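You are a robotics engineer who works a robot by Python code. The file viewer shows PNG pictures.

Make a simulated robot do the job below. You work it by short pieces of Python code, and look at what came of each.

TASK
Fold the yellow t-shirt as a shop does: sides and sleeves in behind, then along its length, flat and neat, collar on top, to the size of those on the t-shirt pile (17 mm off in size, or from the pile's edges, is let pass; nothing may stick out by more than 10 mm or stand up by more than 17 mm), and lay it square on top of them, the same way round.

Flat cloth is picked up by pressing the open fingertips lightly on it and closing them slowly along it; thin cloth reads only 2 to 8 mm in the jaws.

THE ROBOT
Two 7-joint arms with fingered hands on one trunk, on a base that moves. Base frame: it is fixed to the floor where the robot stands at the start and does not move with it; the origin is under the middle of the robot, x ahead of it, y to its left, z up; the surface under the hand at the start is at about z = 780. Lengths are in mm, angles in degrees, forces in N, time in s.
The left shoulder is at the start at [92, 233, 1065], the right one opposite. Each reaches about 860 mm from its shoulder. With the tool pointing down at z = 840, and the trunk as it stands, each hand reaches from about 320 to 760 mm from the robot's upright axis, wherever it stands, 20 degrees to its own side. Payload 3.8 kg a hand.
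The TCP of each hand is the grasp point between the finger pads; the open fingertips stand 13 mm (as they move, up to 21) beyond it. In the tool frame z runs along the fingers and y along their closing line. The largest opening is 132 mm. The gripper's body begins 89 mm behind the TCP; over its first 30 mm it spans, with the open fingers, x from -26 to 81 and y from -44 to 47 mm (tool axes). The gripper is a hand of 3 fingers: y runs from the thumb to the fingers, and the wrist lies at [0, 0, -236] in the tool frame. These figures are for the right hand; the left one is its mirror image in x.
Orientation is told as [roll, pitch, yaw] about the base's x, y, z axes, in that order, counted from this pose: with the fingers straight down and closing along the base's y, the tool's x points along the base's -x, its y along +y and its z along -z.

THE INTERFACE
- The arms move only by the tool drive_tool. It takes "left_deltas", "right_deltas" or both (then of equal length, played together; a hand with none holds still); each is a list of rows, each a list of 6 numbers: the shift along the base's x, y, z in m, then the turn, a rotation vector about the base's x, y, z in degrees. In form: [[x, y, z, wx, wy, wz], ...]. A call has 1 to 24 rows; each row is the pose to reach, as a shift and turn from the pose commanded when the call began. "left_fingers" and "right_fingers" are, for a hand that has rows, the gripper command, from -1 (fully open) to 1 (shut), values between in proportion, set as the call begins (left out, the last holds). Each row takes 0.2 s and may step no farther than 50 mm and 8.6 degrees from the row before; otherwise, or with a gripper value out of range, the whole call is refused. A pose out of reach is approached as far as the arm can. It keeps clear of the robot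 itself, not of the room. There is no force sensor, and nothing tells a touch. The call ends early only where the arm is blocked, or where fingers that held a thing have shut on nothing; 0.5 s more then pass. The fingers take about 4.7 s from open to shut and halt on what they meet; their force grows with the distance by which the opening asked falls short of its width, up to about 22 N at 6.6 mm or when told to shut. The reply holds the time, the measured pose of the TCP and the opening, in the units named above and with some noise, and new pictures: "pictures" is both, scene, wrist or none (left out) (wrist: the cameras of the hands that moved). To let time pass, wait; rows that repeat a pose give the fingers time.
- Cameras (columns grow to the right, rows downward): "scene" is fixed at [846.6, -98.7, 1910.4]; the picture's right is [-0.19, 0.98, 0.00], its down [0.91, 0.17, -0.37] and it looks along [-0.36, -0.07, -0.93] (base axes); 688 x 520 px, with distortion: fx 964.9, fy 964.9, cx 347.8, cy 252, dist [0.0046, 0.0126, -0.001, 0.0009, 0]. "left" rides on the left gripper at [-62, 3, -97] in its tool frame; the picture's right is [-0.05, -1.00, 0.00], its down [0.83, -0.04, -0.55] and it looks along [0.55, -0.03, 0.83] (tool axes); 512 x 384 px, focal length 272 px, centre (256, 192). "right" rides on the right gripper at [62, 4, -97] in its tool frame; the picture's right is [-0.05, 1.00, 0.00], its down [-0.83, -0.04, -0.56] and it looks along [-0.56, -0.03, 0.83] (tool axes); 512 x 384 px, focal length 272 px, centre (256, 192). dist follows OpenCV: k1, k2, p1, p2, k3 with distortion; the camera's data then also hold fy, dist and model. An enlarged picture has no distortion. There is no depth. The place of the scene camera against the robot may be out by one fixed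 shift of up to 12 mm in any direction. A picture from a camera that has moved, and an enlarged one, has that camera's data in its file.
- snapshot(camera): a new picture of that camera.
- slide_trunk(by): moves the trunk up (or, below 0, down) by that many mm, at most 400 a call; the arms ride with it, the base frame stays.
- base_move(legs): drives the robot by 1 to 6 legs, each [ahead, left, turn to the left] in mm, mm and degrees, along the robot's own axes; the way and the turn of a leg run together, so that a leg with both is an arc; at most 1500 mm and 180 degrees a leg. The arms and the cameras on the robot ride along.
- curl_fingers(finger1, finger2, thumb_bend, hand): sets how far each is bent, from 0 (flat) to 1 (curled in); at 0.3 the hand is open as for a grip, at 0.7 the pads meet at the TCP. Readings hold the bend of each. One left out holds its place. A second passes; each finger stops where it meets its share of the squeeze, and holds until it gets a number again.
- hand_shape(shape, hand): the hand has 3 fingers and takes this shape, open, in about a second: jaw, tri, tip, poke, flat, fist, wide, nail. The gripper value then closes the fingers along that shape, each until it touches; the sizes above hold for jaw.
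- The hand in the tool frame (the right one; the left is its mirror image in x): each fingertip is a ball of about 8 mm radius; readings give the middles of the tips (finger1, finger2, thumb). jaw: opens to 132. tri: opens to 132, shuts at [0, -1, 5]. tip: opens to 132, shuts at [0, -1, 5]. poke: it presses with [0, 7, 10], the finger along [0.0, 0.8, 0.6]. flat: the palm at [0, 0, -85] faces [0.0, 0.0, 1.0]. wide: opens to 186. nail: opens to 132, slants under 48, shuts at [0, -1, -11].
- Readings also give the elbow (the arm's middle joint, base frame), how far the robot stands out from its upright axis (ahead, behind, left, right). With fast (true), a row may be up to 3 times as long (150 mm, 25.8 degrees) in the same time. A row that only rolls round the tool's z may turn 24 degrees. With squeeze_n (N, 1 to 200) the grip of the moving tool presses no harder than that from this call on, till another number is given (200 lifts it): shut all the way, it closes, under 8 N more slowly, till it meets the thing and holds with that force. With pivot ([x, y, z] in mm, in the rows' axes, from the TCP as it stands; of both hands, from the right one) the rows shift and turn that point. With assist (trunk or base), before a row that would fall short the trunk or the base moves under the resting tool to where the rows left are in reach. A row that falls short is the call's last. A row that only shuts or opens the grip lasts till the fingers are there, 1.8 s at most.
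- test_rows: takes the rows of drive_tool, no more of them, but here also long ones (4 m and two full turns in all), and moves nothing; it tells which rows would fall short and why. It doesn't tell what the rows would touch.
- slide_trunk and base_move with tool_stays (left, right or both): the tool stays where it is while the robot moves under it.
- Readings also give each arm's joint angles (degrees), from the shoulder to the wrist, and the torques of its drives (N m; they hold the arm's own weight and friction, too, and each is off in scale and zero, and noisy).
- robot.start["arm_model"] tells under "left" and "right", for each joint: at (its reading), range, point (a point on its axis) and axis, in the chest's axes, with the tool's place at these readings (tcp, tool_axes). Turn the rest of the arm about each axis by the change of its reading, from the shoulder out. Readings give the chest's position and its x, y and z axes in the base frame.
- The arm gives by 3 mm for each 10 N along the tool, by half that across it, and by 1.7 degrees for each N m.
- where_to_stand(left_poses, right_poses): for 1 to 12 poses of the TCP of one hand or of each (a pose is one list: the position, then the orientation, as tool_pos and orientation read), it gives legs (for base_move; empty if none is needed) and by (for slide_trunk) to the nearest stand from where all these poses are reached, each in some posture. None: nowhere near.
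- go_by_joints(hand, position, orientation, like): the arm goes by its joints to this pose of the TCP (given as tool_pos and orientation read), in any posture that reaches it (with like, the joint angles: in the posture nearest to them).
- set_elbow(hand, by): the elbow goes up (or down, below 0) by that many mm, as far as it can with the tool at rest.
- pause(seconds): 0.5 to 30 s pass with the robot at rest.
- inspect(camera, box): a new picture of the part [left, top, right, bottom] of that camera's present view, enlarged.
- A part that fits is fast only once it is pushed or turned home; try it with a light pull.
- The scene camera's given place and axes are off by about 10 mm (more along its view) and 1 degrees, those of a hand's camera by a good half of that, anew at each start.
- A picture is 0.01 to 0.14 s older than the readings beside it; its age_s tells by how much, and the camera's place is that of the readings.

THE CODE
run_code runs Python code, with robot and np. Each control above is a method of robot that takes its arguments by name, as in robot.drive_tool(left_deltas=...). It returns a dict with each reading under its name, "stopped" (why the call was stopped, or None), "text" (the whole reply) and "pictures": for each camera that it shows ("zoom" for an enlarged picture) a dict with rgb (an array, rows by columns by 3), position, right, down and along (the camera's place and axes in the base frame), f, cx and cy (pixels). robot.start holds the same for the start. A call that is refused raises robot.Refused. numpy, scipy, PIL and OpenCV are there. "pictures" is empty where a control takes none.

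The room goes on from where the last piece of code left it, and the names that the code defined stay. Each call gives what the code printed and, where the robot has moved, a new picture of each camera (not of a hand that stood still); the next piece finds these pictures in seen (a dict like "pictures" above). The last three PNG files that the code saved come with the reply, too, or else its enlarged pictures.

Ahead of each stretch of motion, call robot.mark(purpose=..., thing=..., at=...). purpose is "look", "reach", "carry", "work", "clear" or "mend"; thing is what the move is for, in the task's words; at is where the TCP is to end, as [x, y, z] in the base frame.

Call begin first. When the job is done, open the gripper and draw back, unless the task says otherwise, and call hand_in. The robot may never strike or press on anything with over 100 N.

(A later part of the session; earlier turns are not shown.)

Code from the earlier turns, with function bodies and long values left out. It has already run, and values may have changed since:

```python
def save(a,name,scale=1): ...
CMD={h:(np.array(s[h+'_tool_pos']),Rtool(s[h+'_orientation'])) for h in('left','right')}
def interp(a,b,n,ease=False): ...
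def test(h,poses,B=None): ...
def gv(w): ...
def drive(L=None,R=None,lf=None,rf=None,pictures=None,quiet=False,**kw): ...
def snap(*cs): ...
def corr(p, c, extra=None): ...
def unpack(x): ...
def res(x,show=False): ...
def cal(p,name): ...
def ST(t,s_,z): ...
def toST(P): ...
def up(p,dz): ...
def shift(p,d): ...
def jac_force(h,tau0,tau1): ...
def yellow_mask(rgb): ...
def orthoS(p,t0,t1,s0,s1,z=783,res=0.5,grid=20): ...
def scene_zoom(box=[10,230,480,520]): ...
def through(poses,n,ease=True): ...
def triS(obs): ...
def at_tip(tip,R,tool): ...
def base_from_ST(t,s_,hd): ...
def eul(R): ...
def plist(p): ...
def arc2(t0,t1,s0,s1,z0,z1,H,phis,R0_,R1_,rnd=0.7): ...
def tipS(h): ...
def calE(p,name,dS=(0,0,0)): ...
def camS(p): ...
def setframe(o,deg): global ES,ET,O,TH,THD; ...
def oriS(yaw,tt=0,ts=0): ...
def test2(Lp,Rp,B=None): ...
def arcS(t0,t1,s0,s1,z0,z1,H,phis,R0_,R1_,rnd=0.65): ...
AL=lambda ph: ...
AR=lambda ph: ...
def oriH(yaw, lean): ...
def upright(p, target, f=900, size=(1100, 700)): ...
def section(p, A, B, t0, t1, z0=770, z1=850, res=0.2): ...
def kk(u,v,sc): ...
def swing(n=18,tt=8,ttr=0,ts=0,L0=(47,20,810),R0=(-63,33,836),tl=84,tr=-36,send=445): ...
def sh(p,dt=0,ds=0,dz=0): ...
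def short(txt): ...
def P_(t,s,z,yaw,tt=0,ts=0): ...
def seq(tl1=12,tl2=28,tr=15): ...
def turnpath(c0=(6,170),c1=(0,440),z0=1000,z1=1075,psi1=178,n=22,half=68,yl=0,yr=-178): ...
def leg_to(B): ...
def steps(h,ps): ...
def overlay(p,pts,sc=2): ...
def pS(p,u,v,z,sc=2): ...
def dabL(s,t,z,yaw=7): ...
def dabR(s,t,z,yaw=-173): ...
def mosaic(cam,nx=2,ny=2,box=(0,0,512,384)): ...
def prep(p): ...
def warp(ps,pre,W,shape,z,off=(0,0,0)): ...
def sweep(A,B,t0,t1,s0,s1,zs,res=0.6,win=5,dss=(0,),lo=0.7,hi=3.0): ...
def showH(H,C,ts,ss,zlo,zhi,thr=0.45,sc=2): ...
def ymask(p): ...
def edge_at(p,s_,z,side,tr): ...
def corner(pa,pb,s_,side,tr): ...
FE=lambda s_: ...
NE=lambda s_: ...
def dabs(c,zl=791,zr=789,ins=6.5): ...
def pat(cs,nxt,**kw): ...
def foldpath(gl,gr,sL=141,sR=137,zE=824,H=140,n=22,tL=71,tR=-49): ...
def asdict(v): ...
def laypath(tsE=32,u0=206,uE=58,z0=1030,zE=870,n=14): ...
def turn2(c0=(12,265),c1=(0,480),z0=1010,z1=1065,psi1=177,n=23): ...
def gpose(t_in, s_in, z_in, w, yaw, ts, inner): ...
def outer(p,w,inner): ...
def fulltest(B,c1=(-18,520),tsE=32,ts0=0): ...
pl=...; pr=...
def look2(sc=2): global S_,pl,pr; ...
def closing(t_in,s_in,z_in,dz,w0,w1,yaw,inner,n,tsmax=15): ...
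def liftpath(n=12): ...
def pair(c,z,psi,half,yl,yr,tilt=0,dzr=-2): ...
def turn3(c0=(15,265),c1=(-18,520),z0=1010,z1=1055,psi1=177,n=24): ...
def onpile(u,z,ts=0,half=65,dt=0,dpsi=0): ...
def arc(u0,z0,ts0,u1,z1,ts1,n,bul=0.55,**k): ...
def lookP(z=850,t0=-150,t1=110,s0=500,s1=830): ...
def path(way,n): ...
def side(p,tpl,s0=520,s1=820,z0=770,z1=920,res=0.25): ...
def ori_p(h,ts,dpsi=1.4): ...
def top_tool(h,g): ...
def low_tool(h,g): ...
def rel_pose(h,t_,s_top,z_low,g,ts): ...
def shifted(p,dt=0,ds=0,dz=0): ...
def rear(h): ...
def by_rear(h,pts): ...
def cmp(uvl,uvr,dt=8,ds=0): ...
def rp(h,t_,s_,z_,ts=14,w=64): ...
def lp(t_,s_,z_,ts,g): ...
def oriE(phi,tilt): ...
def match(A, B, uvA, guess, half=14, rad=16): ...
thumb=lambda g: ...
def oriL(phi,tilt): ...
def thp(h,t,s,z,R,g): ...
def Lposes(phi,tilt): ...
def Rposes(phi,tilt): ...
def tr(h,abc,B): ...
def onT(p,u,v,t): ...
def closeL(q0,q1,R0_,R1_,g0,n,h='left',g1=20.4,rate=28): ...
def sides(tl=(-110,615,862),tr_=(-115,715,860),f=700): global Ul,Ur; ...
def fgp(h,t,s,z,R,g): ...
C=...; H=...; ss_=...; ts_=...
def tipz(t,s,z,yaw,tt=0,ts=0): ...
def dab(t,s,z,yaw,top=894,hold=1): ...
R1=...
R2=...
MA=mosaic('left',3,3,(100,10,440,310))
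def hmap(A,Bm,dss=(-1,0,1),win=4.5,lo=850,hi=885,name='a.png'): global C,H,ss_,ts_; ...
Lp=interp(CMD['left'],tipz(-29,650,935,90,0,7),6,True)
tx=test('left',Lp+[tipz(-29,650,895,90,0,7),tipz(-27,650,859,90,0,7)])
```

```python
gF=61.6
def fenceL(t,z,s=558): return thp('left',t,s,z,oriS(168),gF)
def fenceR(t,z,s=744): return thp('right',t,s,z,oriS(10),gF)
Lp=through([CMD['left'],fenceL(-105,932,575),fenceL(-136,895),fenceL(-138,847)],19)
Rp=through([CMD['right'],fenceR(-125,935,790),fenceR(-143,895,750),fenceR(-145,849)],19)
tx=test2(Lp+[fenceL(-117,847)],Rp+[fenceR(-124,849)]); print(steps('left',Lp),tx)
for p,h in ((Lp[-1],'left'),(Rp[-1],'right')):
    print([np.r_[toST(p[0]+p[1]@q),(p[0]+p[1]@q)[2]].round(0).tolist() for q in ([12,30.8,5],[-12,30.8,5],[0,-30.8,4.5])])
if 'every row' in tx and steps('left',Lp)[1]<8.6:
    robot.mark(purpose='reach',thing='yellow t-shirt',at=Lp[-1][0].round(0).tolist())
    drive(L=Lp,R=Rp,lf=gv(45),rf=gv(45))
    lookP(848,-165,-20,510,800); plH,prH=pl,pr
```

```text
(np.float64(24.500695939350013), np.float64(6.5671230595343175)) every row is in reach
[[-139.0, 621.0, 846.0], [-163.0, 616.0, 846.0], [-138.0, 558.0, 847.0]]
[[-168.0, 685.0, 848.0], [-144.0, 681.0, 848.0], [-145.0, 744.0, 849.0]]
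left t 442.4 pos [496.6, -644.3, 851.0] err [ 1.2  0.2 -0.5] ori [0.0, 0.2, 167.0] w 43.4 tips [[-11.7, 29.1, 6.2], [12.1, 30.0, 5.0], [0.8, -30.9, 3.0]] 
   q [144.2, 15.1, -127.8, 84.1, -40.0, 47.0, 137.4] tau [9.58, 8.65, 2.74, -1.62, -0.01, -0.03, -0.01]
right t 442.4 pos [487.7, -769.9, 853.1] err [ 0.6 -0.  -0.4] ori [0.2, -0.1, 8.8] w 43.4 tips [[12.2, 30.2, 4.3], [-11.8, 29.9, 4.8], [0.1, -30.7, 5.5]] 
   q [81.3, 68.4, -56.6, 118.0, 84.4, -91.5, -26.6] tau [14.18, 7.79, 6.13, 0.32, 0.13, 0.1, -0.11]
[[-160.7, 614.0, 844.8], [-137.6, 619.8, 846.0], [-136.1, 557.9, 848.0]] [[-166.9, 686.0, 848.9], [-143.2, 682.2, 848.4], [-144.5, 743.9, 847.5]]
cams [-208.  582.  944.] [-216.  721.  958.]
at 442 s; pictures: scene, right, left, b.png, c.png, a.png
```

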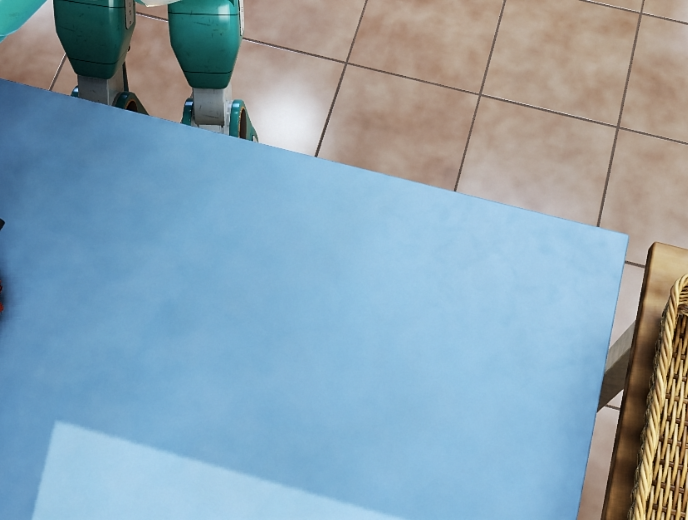

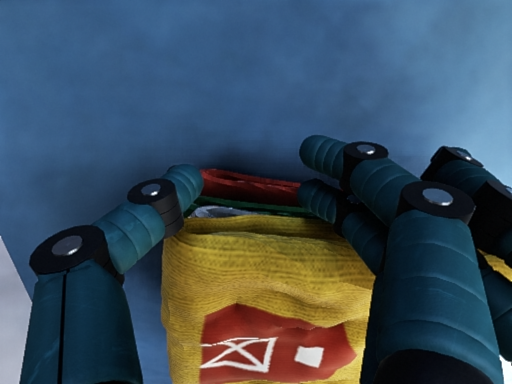

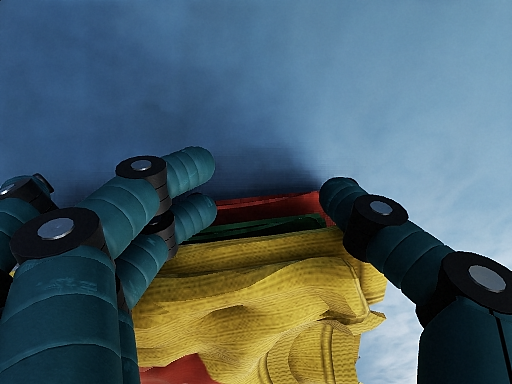

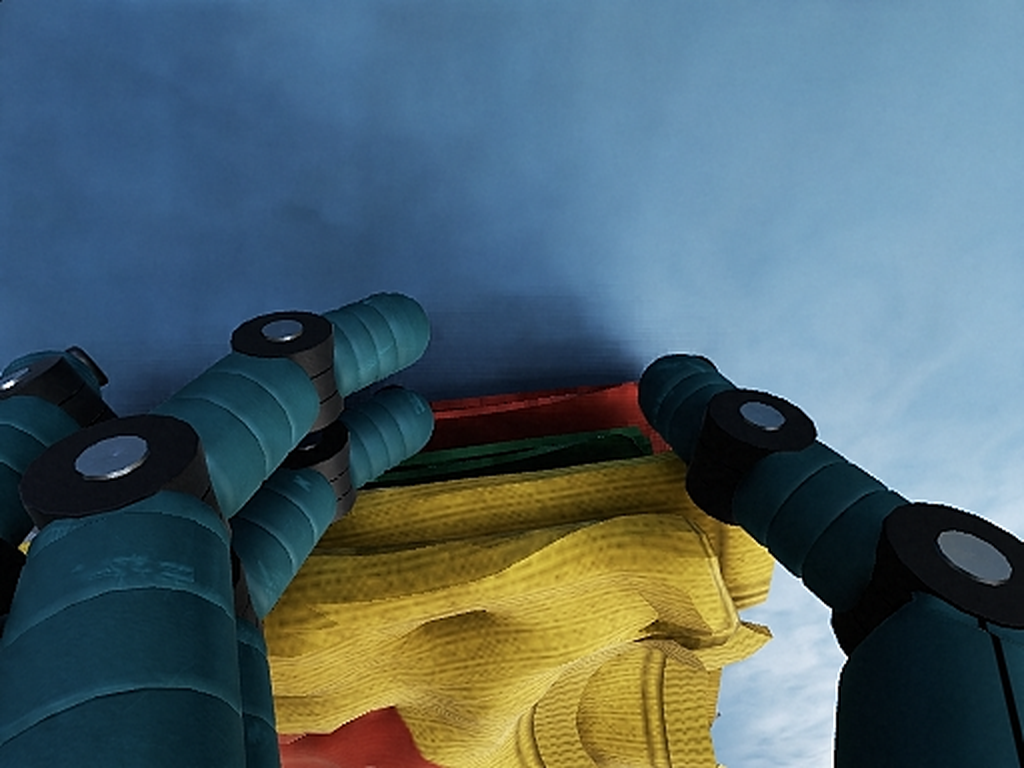

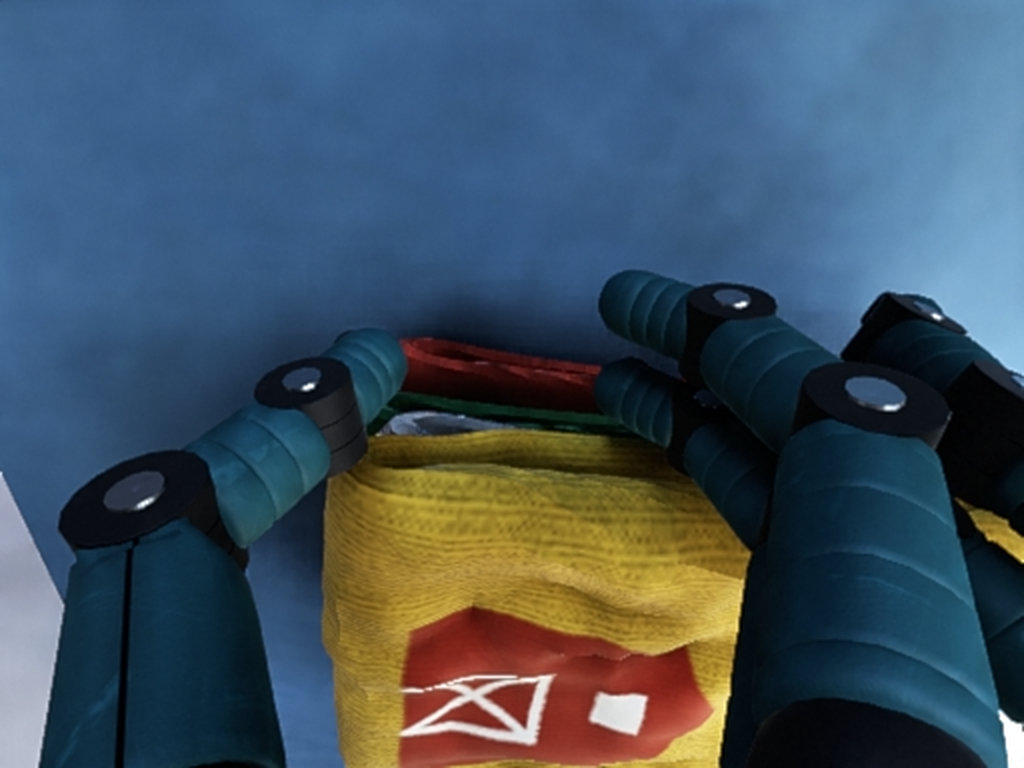

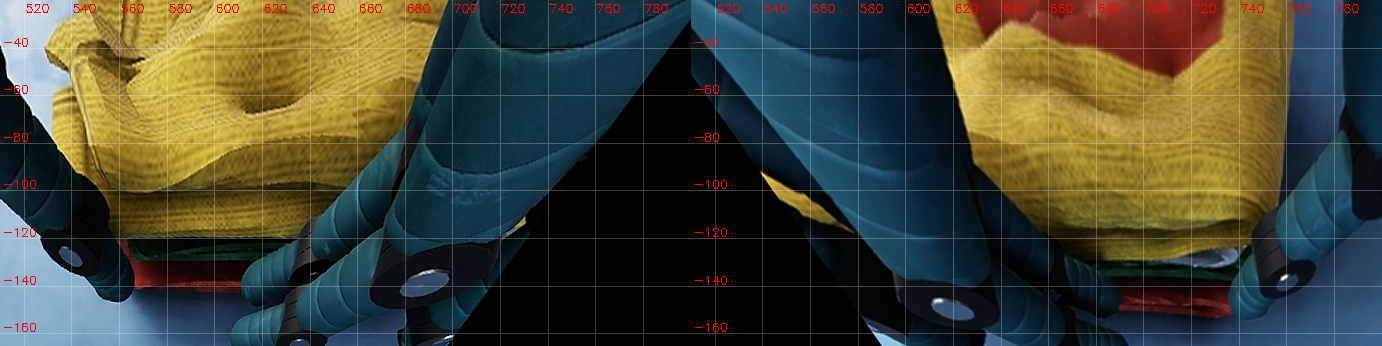

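```python
def fenceR2(t,z,s=742): return thp('right',t,s,z,oriS(10,0,4),gF)
Lp=[fenceL(t,848) for t in (-133,-128,-124.5,-121.5,-119,-117,-116.5)]
Rp=[fenceR2(t,z) for t,z in ((-140,852),(-135,854),(-131.5,854),(-128.5,854),(-126,854),(-124,854),(-123.5,854))]
tx=test2(Lp,Rp); print(steps('right',Rp),tx)
if 'every row' in tx:
    robot.mark(purpose='work',thing='yellow t-shirt',at=Lp[-1][0].round(0).tolist())
    drive(L=Lp,R=Rp)
    lookP(862,-165,100,510,800); plI,prI=pl,pr
    a=np.hstack([orthoS(plH,-150,80,520,690,z=866,res=0.4),orthoS(plI,-150,80,520,690,z=866,res=0.4),orthoS(prH,-150,80,620,790,z=866,res=0.4),orthoS(prI,-150,80,620,790,z=866,res=0.4)]); save(a,'a.png')
```

```text
(np.float64(5.54798315435021), np.float64(3.999999999999999)) every row is in reach
left t 444.3 pos [517.6, -641.2, 850.5] err [ 0.7  3.7 -2. ] ori [-0.1, 0.1, 167.1] w 43.9 tips [[-11.7, 29.1, 6.2], [12.1, 30.0, 5.0], [0.8, -30.9, 3.0]] 
   q [141.7, 14.9, -127.6, 78.8, -39.8, 50.1, 134.3] tau [11.33, 8.09, 5.7, -3.2, 0.61, -1.04, -0.1]
right t 444.3 pos [509.1, -769.7, 856.3] err [ 0.5 -1.7 -0.1] ori [-3.6, 0.5, 8.7] w 43.4 tips [[12.2, 30.2, 4.3], [-11.8, 29.9, 4.8], [0.1, -30.7, 5.5]] 
   q [84.5, 64.7, -58.4, 112.6, 83.1, -95.8, -28.0] tau [16.02, 4.59, 6.1, 0.91, 0.22, 1.57, -0.02]
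[[-139.7, 610.5, 844.2], [-116.6, 616.3, 845.5], [-115.2, 554.4, 847.6]] [[-145.5, 685.7, 850.2], [-121.8, 682.0, 849.5], [-123.2, 743.6, 852.7]]
cams [-186.  579.  944.] [-195.  713.  961.]
at 444 s; pictures: scene, right, left, b.png, c.png, a.png
```

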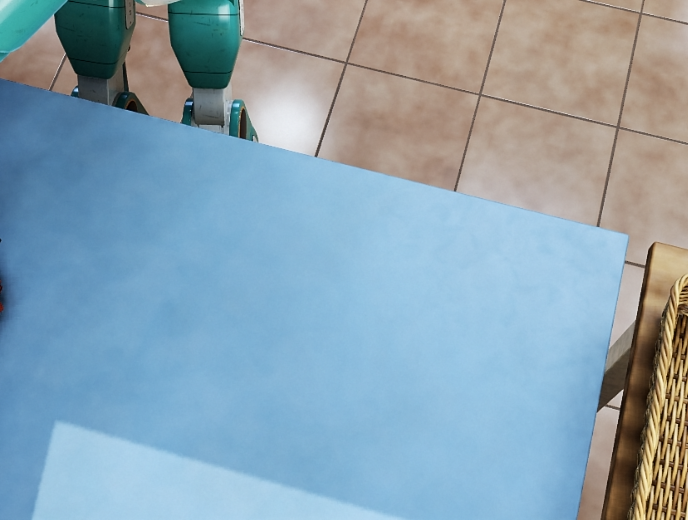

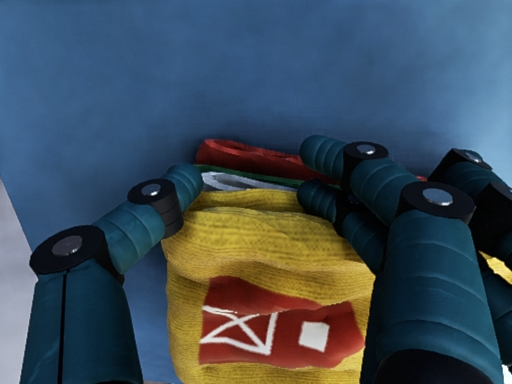

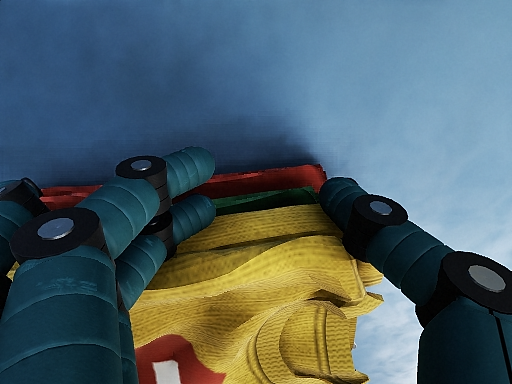

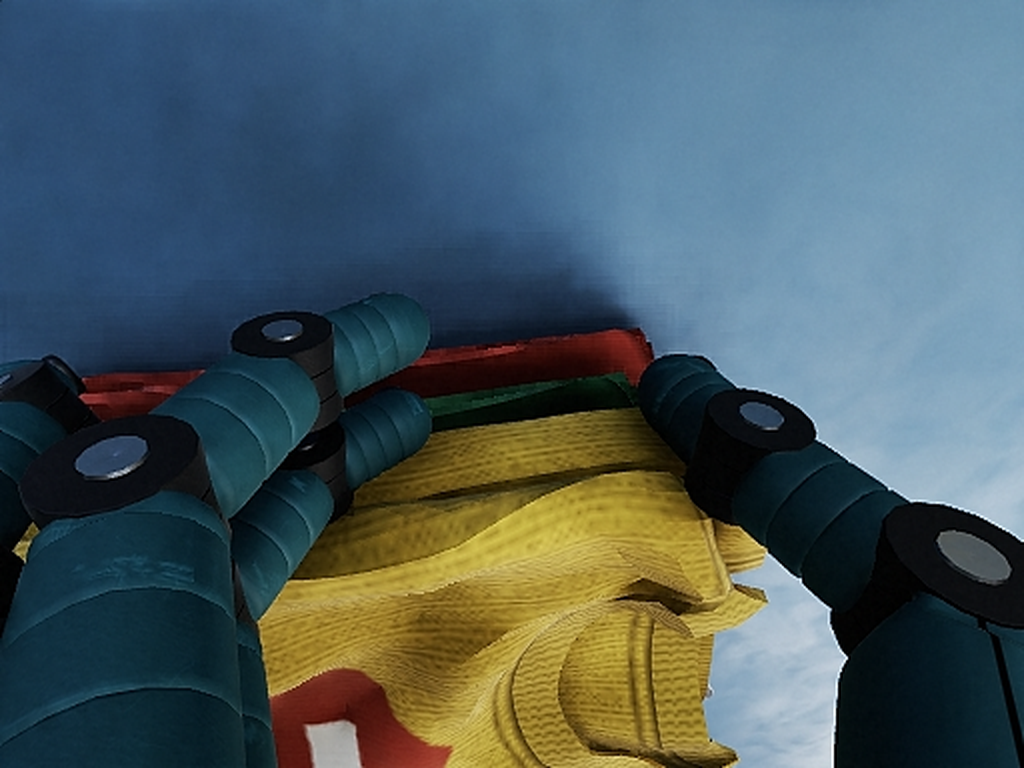

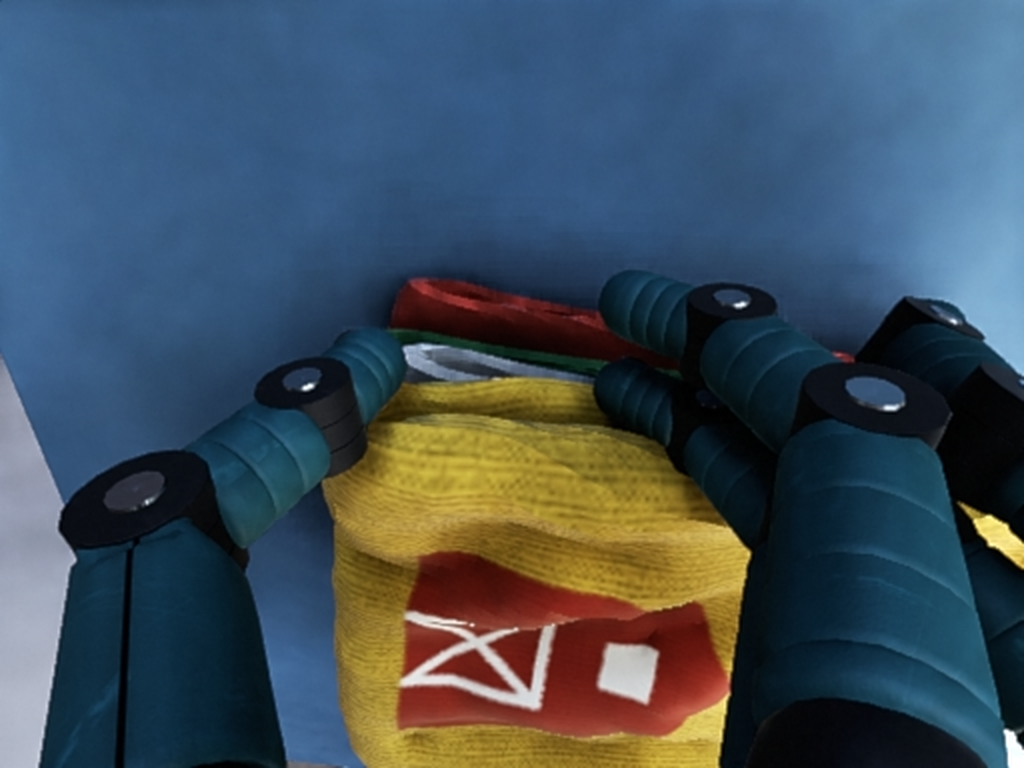

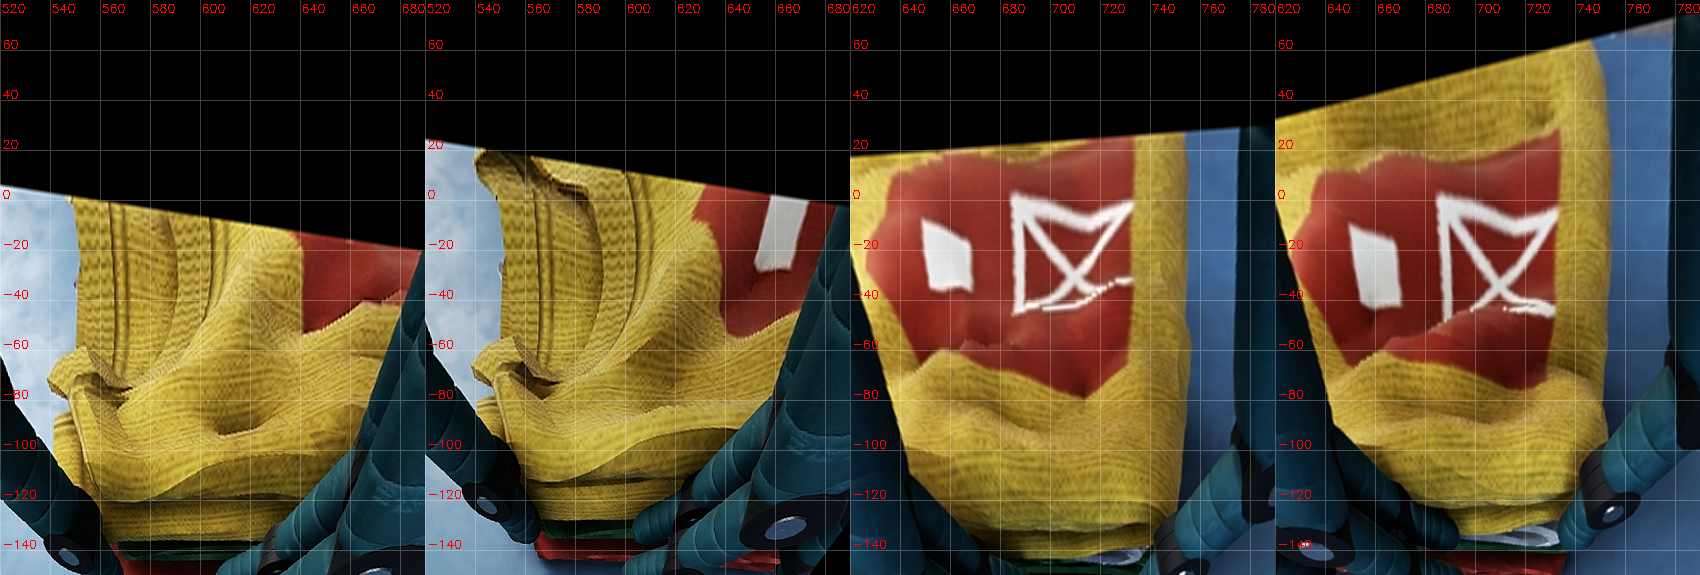

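```python
Lp=[fenceL(-120,848,555),fenceL(-128,850,552)]+through([fenceL(-128,850,552),fenceL(-134,885,545),fenceL(-122,925,540)],6)
Rp=[thp('right',-127,745,853,oriS(10,0,1),gF),fenceR(-135,854,749)]+through([fenceR(-135,854,749),fenceR(-140,890,757),fenceR(-125,930,765)],6)
tx=test2(Lp,Rp); print(steps('right',Rp),tx)
if 'every row' in tx:
    robot.mark(purpose='clear',thing='yellow t-shirt',at=Lp[-1][0].round(0).tolist())
    drive(L=Lp,R=Rp)
    lookP(862,-165,100,510,800); plJ,prJ=pl,pr
```

```text
(np.float64(15.704180452892698), np.float64(2.9999999999999996)) every row is in reach
left t 446.5 pos [512.5, -626.4, 929.3] err [ 0.7  0.4 -0.2] ori [0.0, 0.2, 167.0] w 44.2 tips [[-11.7, 29.1, 6.2], [11.8, 30.9, 5.7], [-0.2, -32.8, 4.1]] 
   q [149.1, 21.9, -125.0, 83.1, -37.4, 56.3, 132.6] tau [9.59, 8.48, 2.59, -2.02, -0.06, 0.02, -0.03]
right t 446.5 pos [507.1, -791.0, 934.2] err [ 0.4  0.2 -0.3] ori [-0.2, 0.0, 9.0] w 43.7 tips [[12.2, 30.2, 4.3], [-11.9, 31.4, 4.7], [0.1, -30.7, 5.5]] 
   q [88.8, 72.3, -52.2, 113.8, 93.9, -98.6, -31.7] tau [14.89, 7.66, 5.59, -1.07, 0.0, -0.1, -0.03]
[[-145.1, 595.8, 923.1], [-122.5, 602.4, 923.6], [-121.1, 537.6, 925.2]] [[-147.2, 706.8, 929.8], [-123.7, 701.4, 929.4], [-124.6, 764.7, 928.8]]
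cams [-192.  564. 1022.] [-196.  741. 1039.]
at 447 s; pictures: scene, right, left, b.png, c.png, a.png
```

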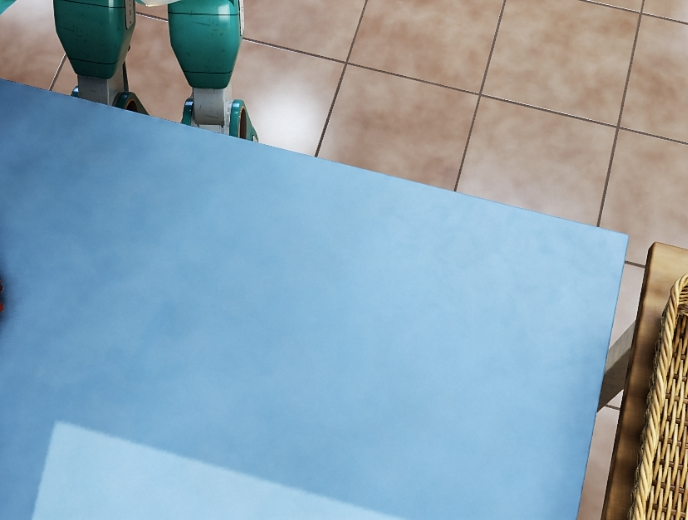

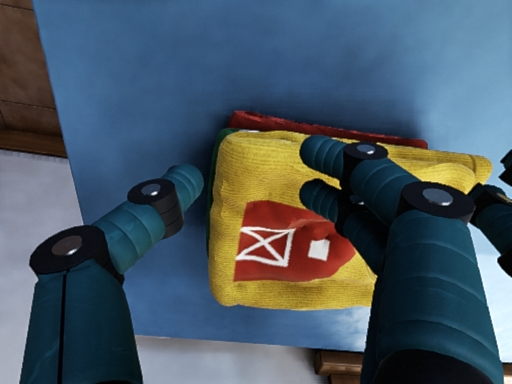

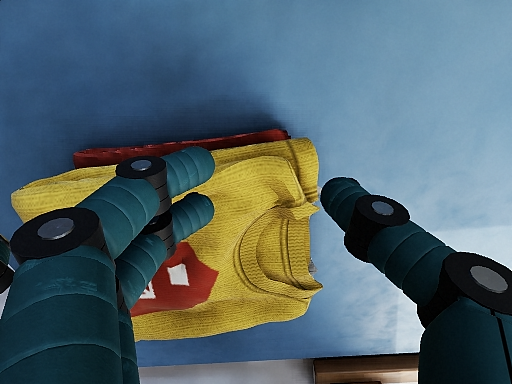

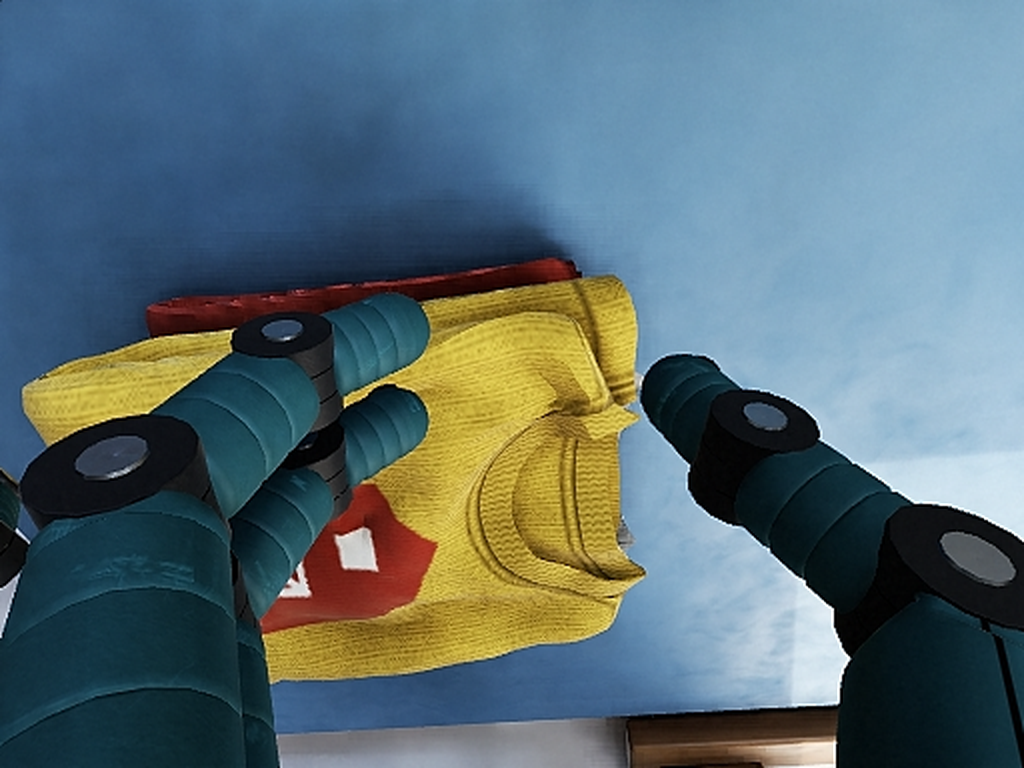

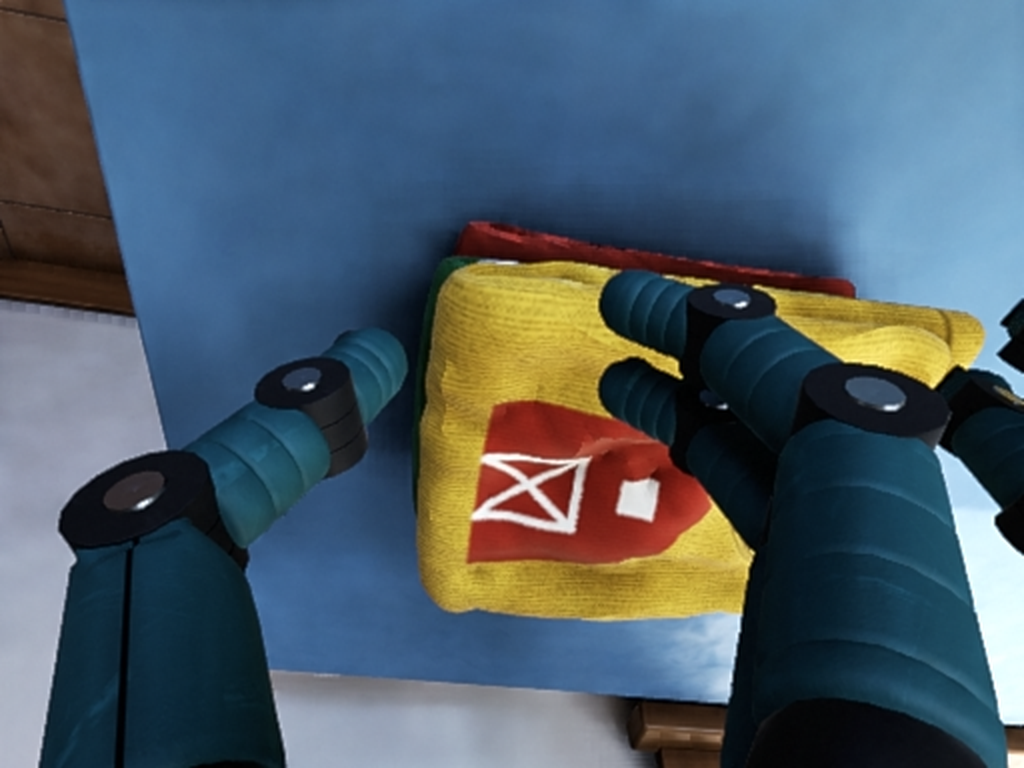

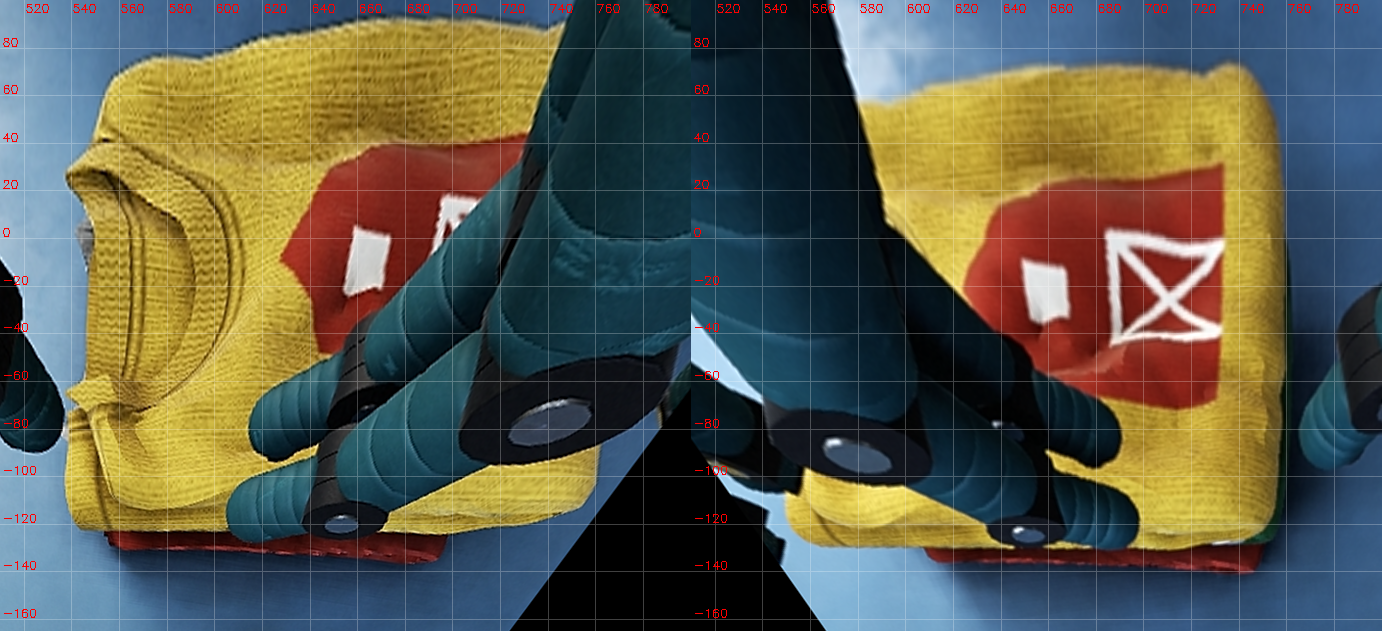

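```python
RH=oriS(180,0,18)
def hemp(s,z,t=-100): return fgp('left',t,s,z,RH,gF)
Lp=through([CMD['left'],hemp(540,915,-108),hemp(519,885),hemp(519,854)],11)+[hemp(s,853) for s in (524,528,532,535.5,538.5,540,540)]
Rp=through([CMD['right'],tipz(-30,715,925,4),tipz(40,700,902,0),tipz(46,700,888,0)],11)+[tipz(46,700,z,0) for z in (877,869,863,859.5,858.5,858.5,858.5)]
tx=test2(Lp,Rp); print(steps('left',Lp),steps('right',Rp),tx)
if 'every row' in tx:
    robot.mark(purpose='work',thing='yellow t-shirt',at=Lp[-1][0].round(0).tolist())
    drive(L=Lp,R=Rp,rf=gv(30))
    look2(); plK=pl
    save(np.hstack([orthoS(plJ,-140,40,510,620,z=854,res=0.25),orthoS(plK,-140,40,510,620,z=854,res=0.25)]),'a.png')
```

```text
(np.float64(21.32654410352011), np.float64(3.649581974874697)) (np.float64(22.35493081562535), np.float64(1.22131563395183)) every row is in reach
left t 450.6 pos [541.6, -565.3, 847.3] err [ 0.3  1.1 -0.7] ori [18.0, -0.2, 179.0] w 44.5 tips [[-11.7, 29.1, 6.2], [11.5, 29.1, 4.6], [-0.2, -32.8, 4.1]] 
   q [134.6, 37.1, -127.0, 89.9, -37.1, 37.0, 128.2] tau [10.13, 5.27, 4.3, -1.05, 0.35, -0.27, -0.06]
right t 450.6 pos [684.2, -759.4, 863.6] err [0.6 0.6 0.4] ori [0.1, 0.1, -0.9] w 30.4 tips [[11.8, 23.8, 5.1], [-11.8, 23.1, 5.1], [0.1, -24.3, 4.3]] 
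   q [96.0, 46.8, -60.9, 61.1, 81.5, -93.0, -50.1] tau [20.34, 8.22, 4.9, 0.27, 0.13, -0.18, -0.01]
[[-111.4, 537.7, 850.4], [-88.2, 537.2, 851.9], [-100.1, 478.2, 833.3]] [[34.6, 675.7, 858.6], [58.3, 676.3, 858.5], [46.5, 723.7, 859.3]]
at 451 s; pictures: scene, right, left, b.png, c.png, a.png
```

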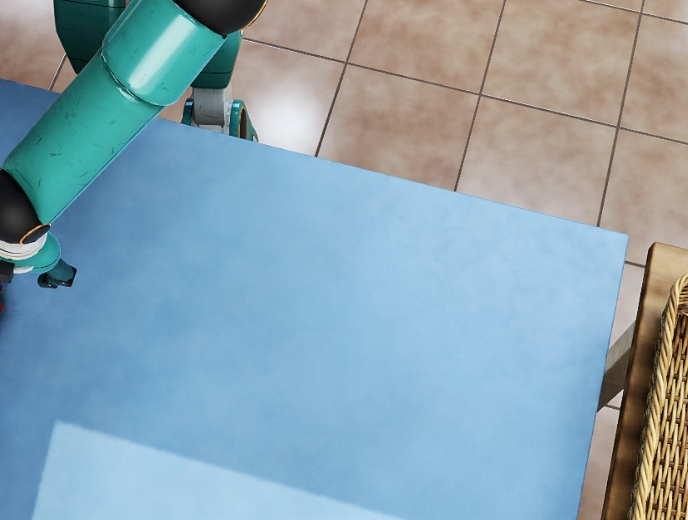

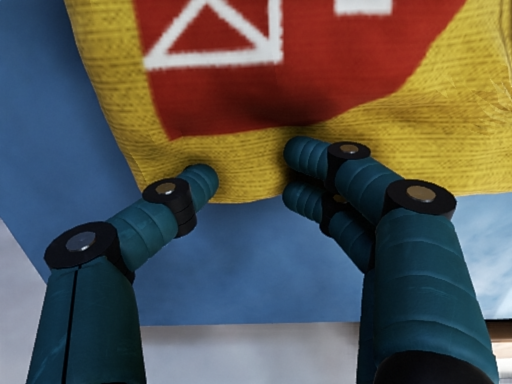

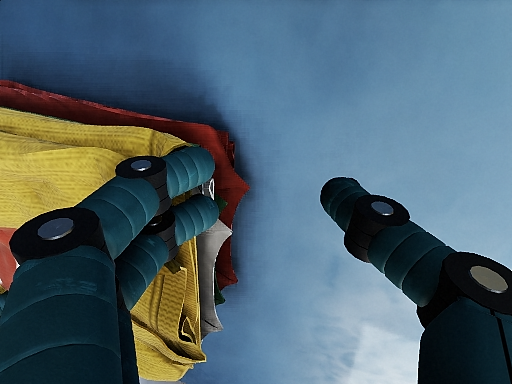

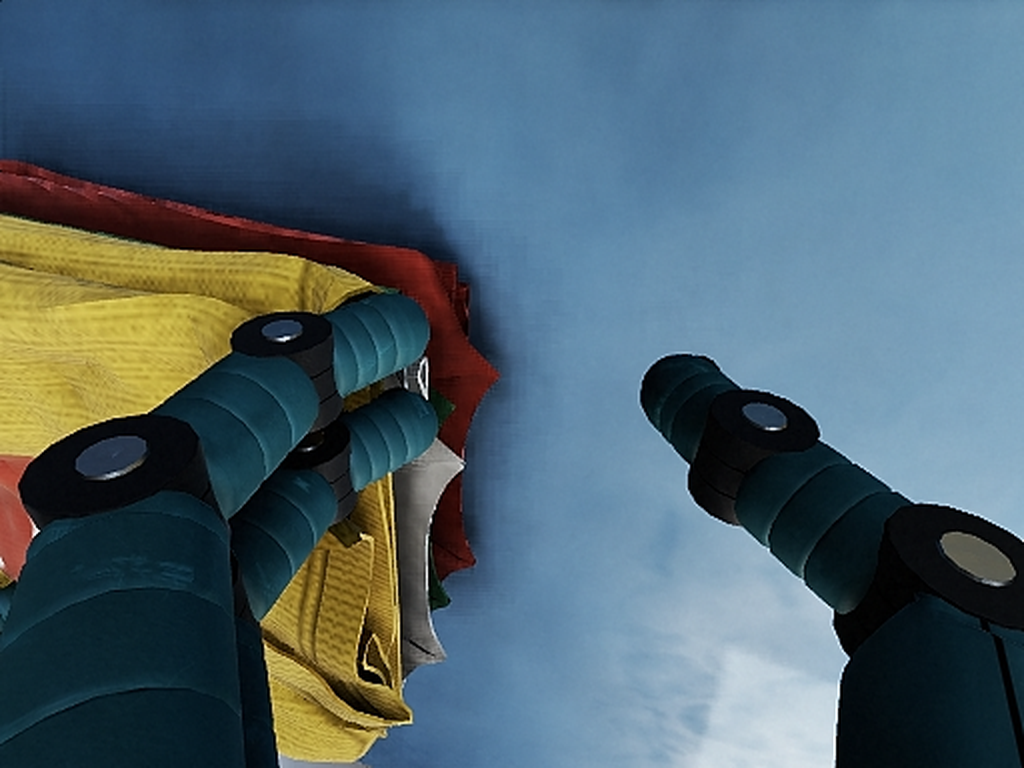

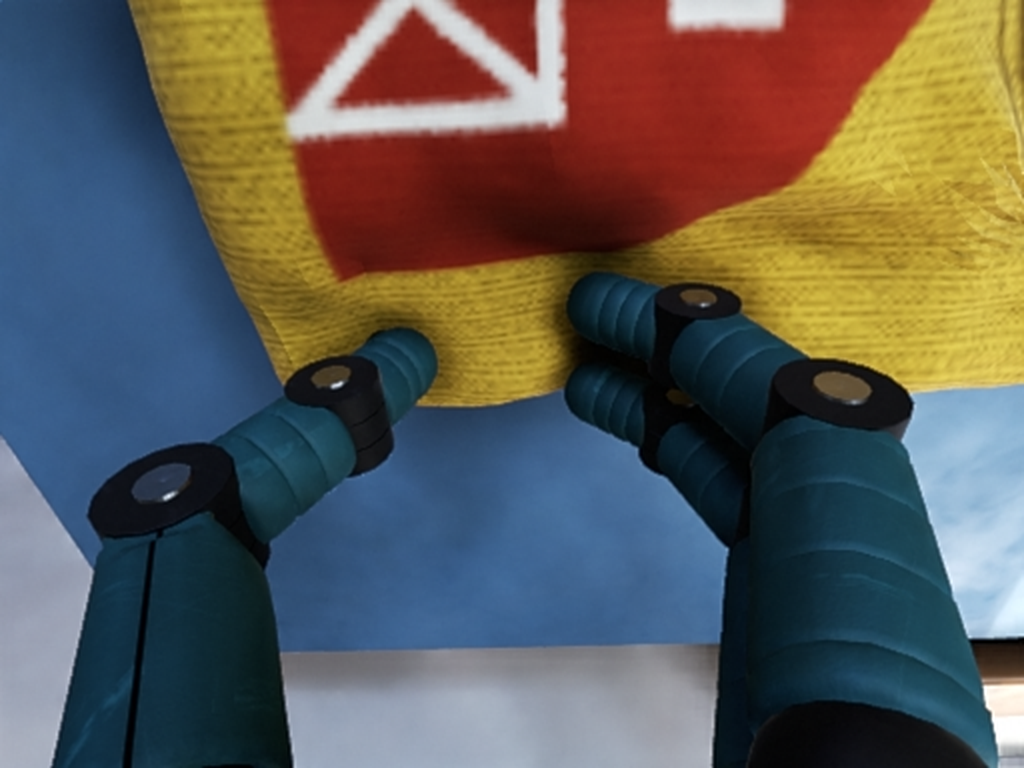

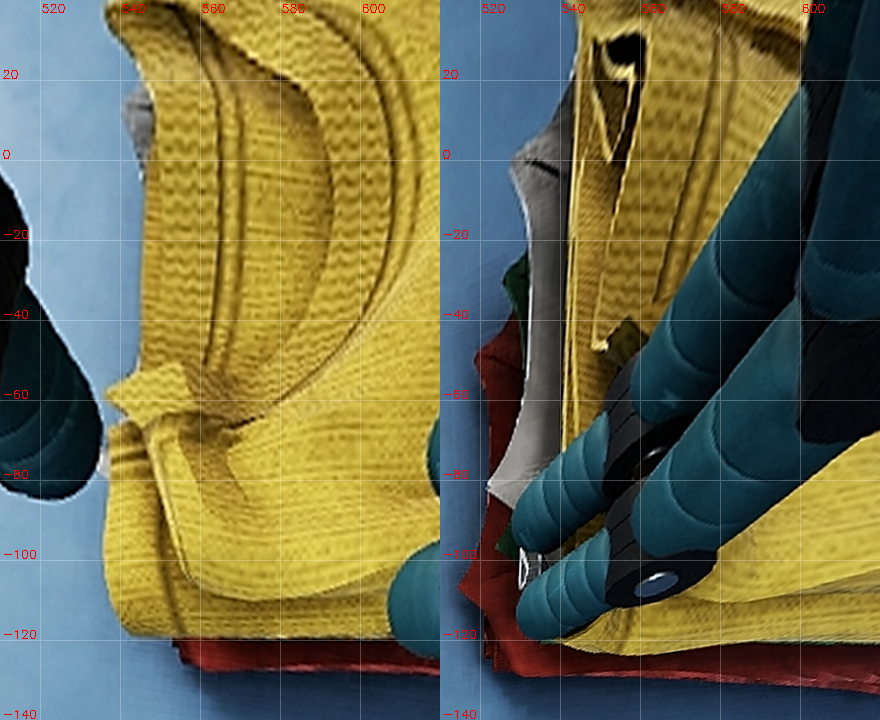

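```python
tL=tipz(-25,545,965,90,0,8)
Lp=[hemp(533,853),hemp(523,857)]+through([hemp(523,857),hemp(505,895,-92),tipz(-45,505,950,120,0,12),tipz(-25,520,965,90,0,12)],18)
Rp=[tipz(46,700,z,0) for z in (866,879)]+through([tipz(46,700,879,0),tipz(45,690,892,0),tipz(44,660,893,0),tipz(44,652,886,0)],8)+[tipz(44,652,z,0) for z in (877,869,863,860,859,859,859,866,879,892)]
tx=test2(Lp,Rp); print(steps('left',Lp),steps('right',Rp),tx)
if 'every row' in tx and steps('left',Lp)[1]<8.6:
    robot.mark(purpose='work',thing='yellow t-shirt',at=Rp[15][0].round(0).tolist())
    drive(L=Lp,R=Rp,lf=gv(125))
    lookP(856,-150,110,510,800); plL=pl
```

```text
(np.float64(18.9166453735955), np.float64(6.583900467179512)) (np.float64(13.0), np.float64(0.0)) every row is in reach
left t 455.1 pos [616.6, -577.1, 968.2] err [ 0.5  0.6 -1.4] ori [0.1, 11.8, 88.7] w 124.8 tips [[-12.0, 69.1, 4.4], [11.6, 71.0, 6.0], [-0.1, -72.4, 3.6]] 
   q [130.7, 33.1, -103.8, 61.7, -50.0, 71.9, 40.7] tau [11.44, 7.27, 4.71, -1.74, 0.21, 0.09, -0.06]
right t 455.1 pos [682.8, -711.4, 895.9] err [ 0.2  0.5 -0.8] ori [0.0, 0.2, -0.9] w 30.7 tips [[11.8, 23.8, 5.1], [-11.7, 22.6, 6.0], [0.1, -24.3, 4.3]] 
   q [100.7, 41.6, -60.9, 58.1, 81.7, -96.1, -46.9] tau [22.3, 8.25, 5.12, 0.59, 0.01, -0.15, 0.03]
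[[-93.6, 507.3, 961.6], [-95.6, 530.8, 964.8], [47.8, 519.4, 964.5]] [[32.3, 627.7, 890.8], [55.8, 628.8, 889.9], [44.2, 675.8, 891.6]]
cams [ -32.  437. 1047.] [ -22.  647. 1001.]
at 455 s; pictures: scene, right, left, b.png, c.png, a.png
```

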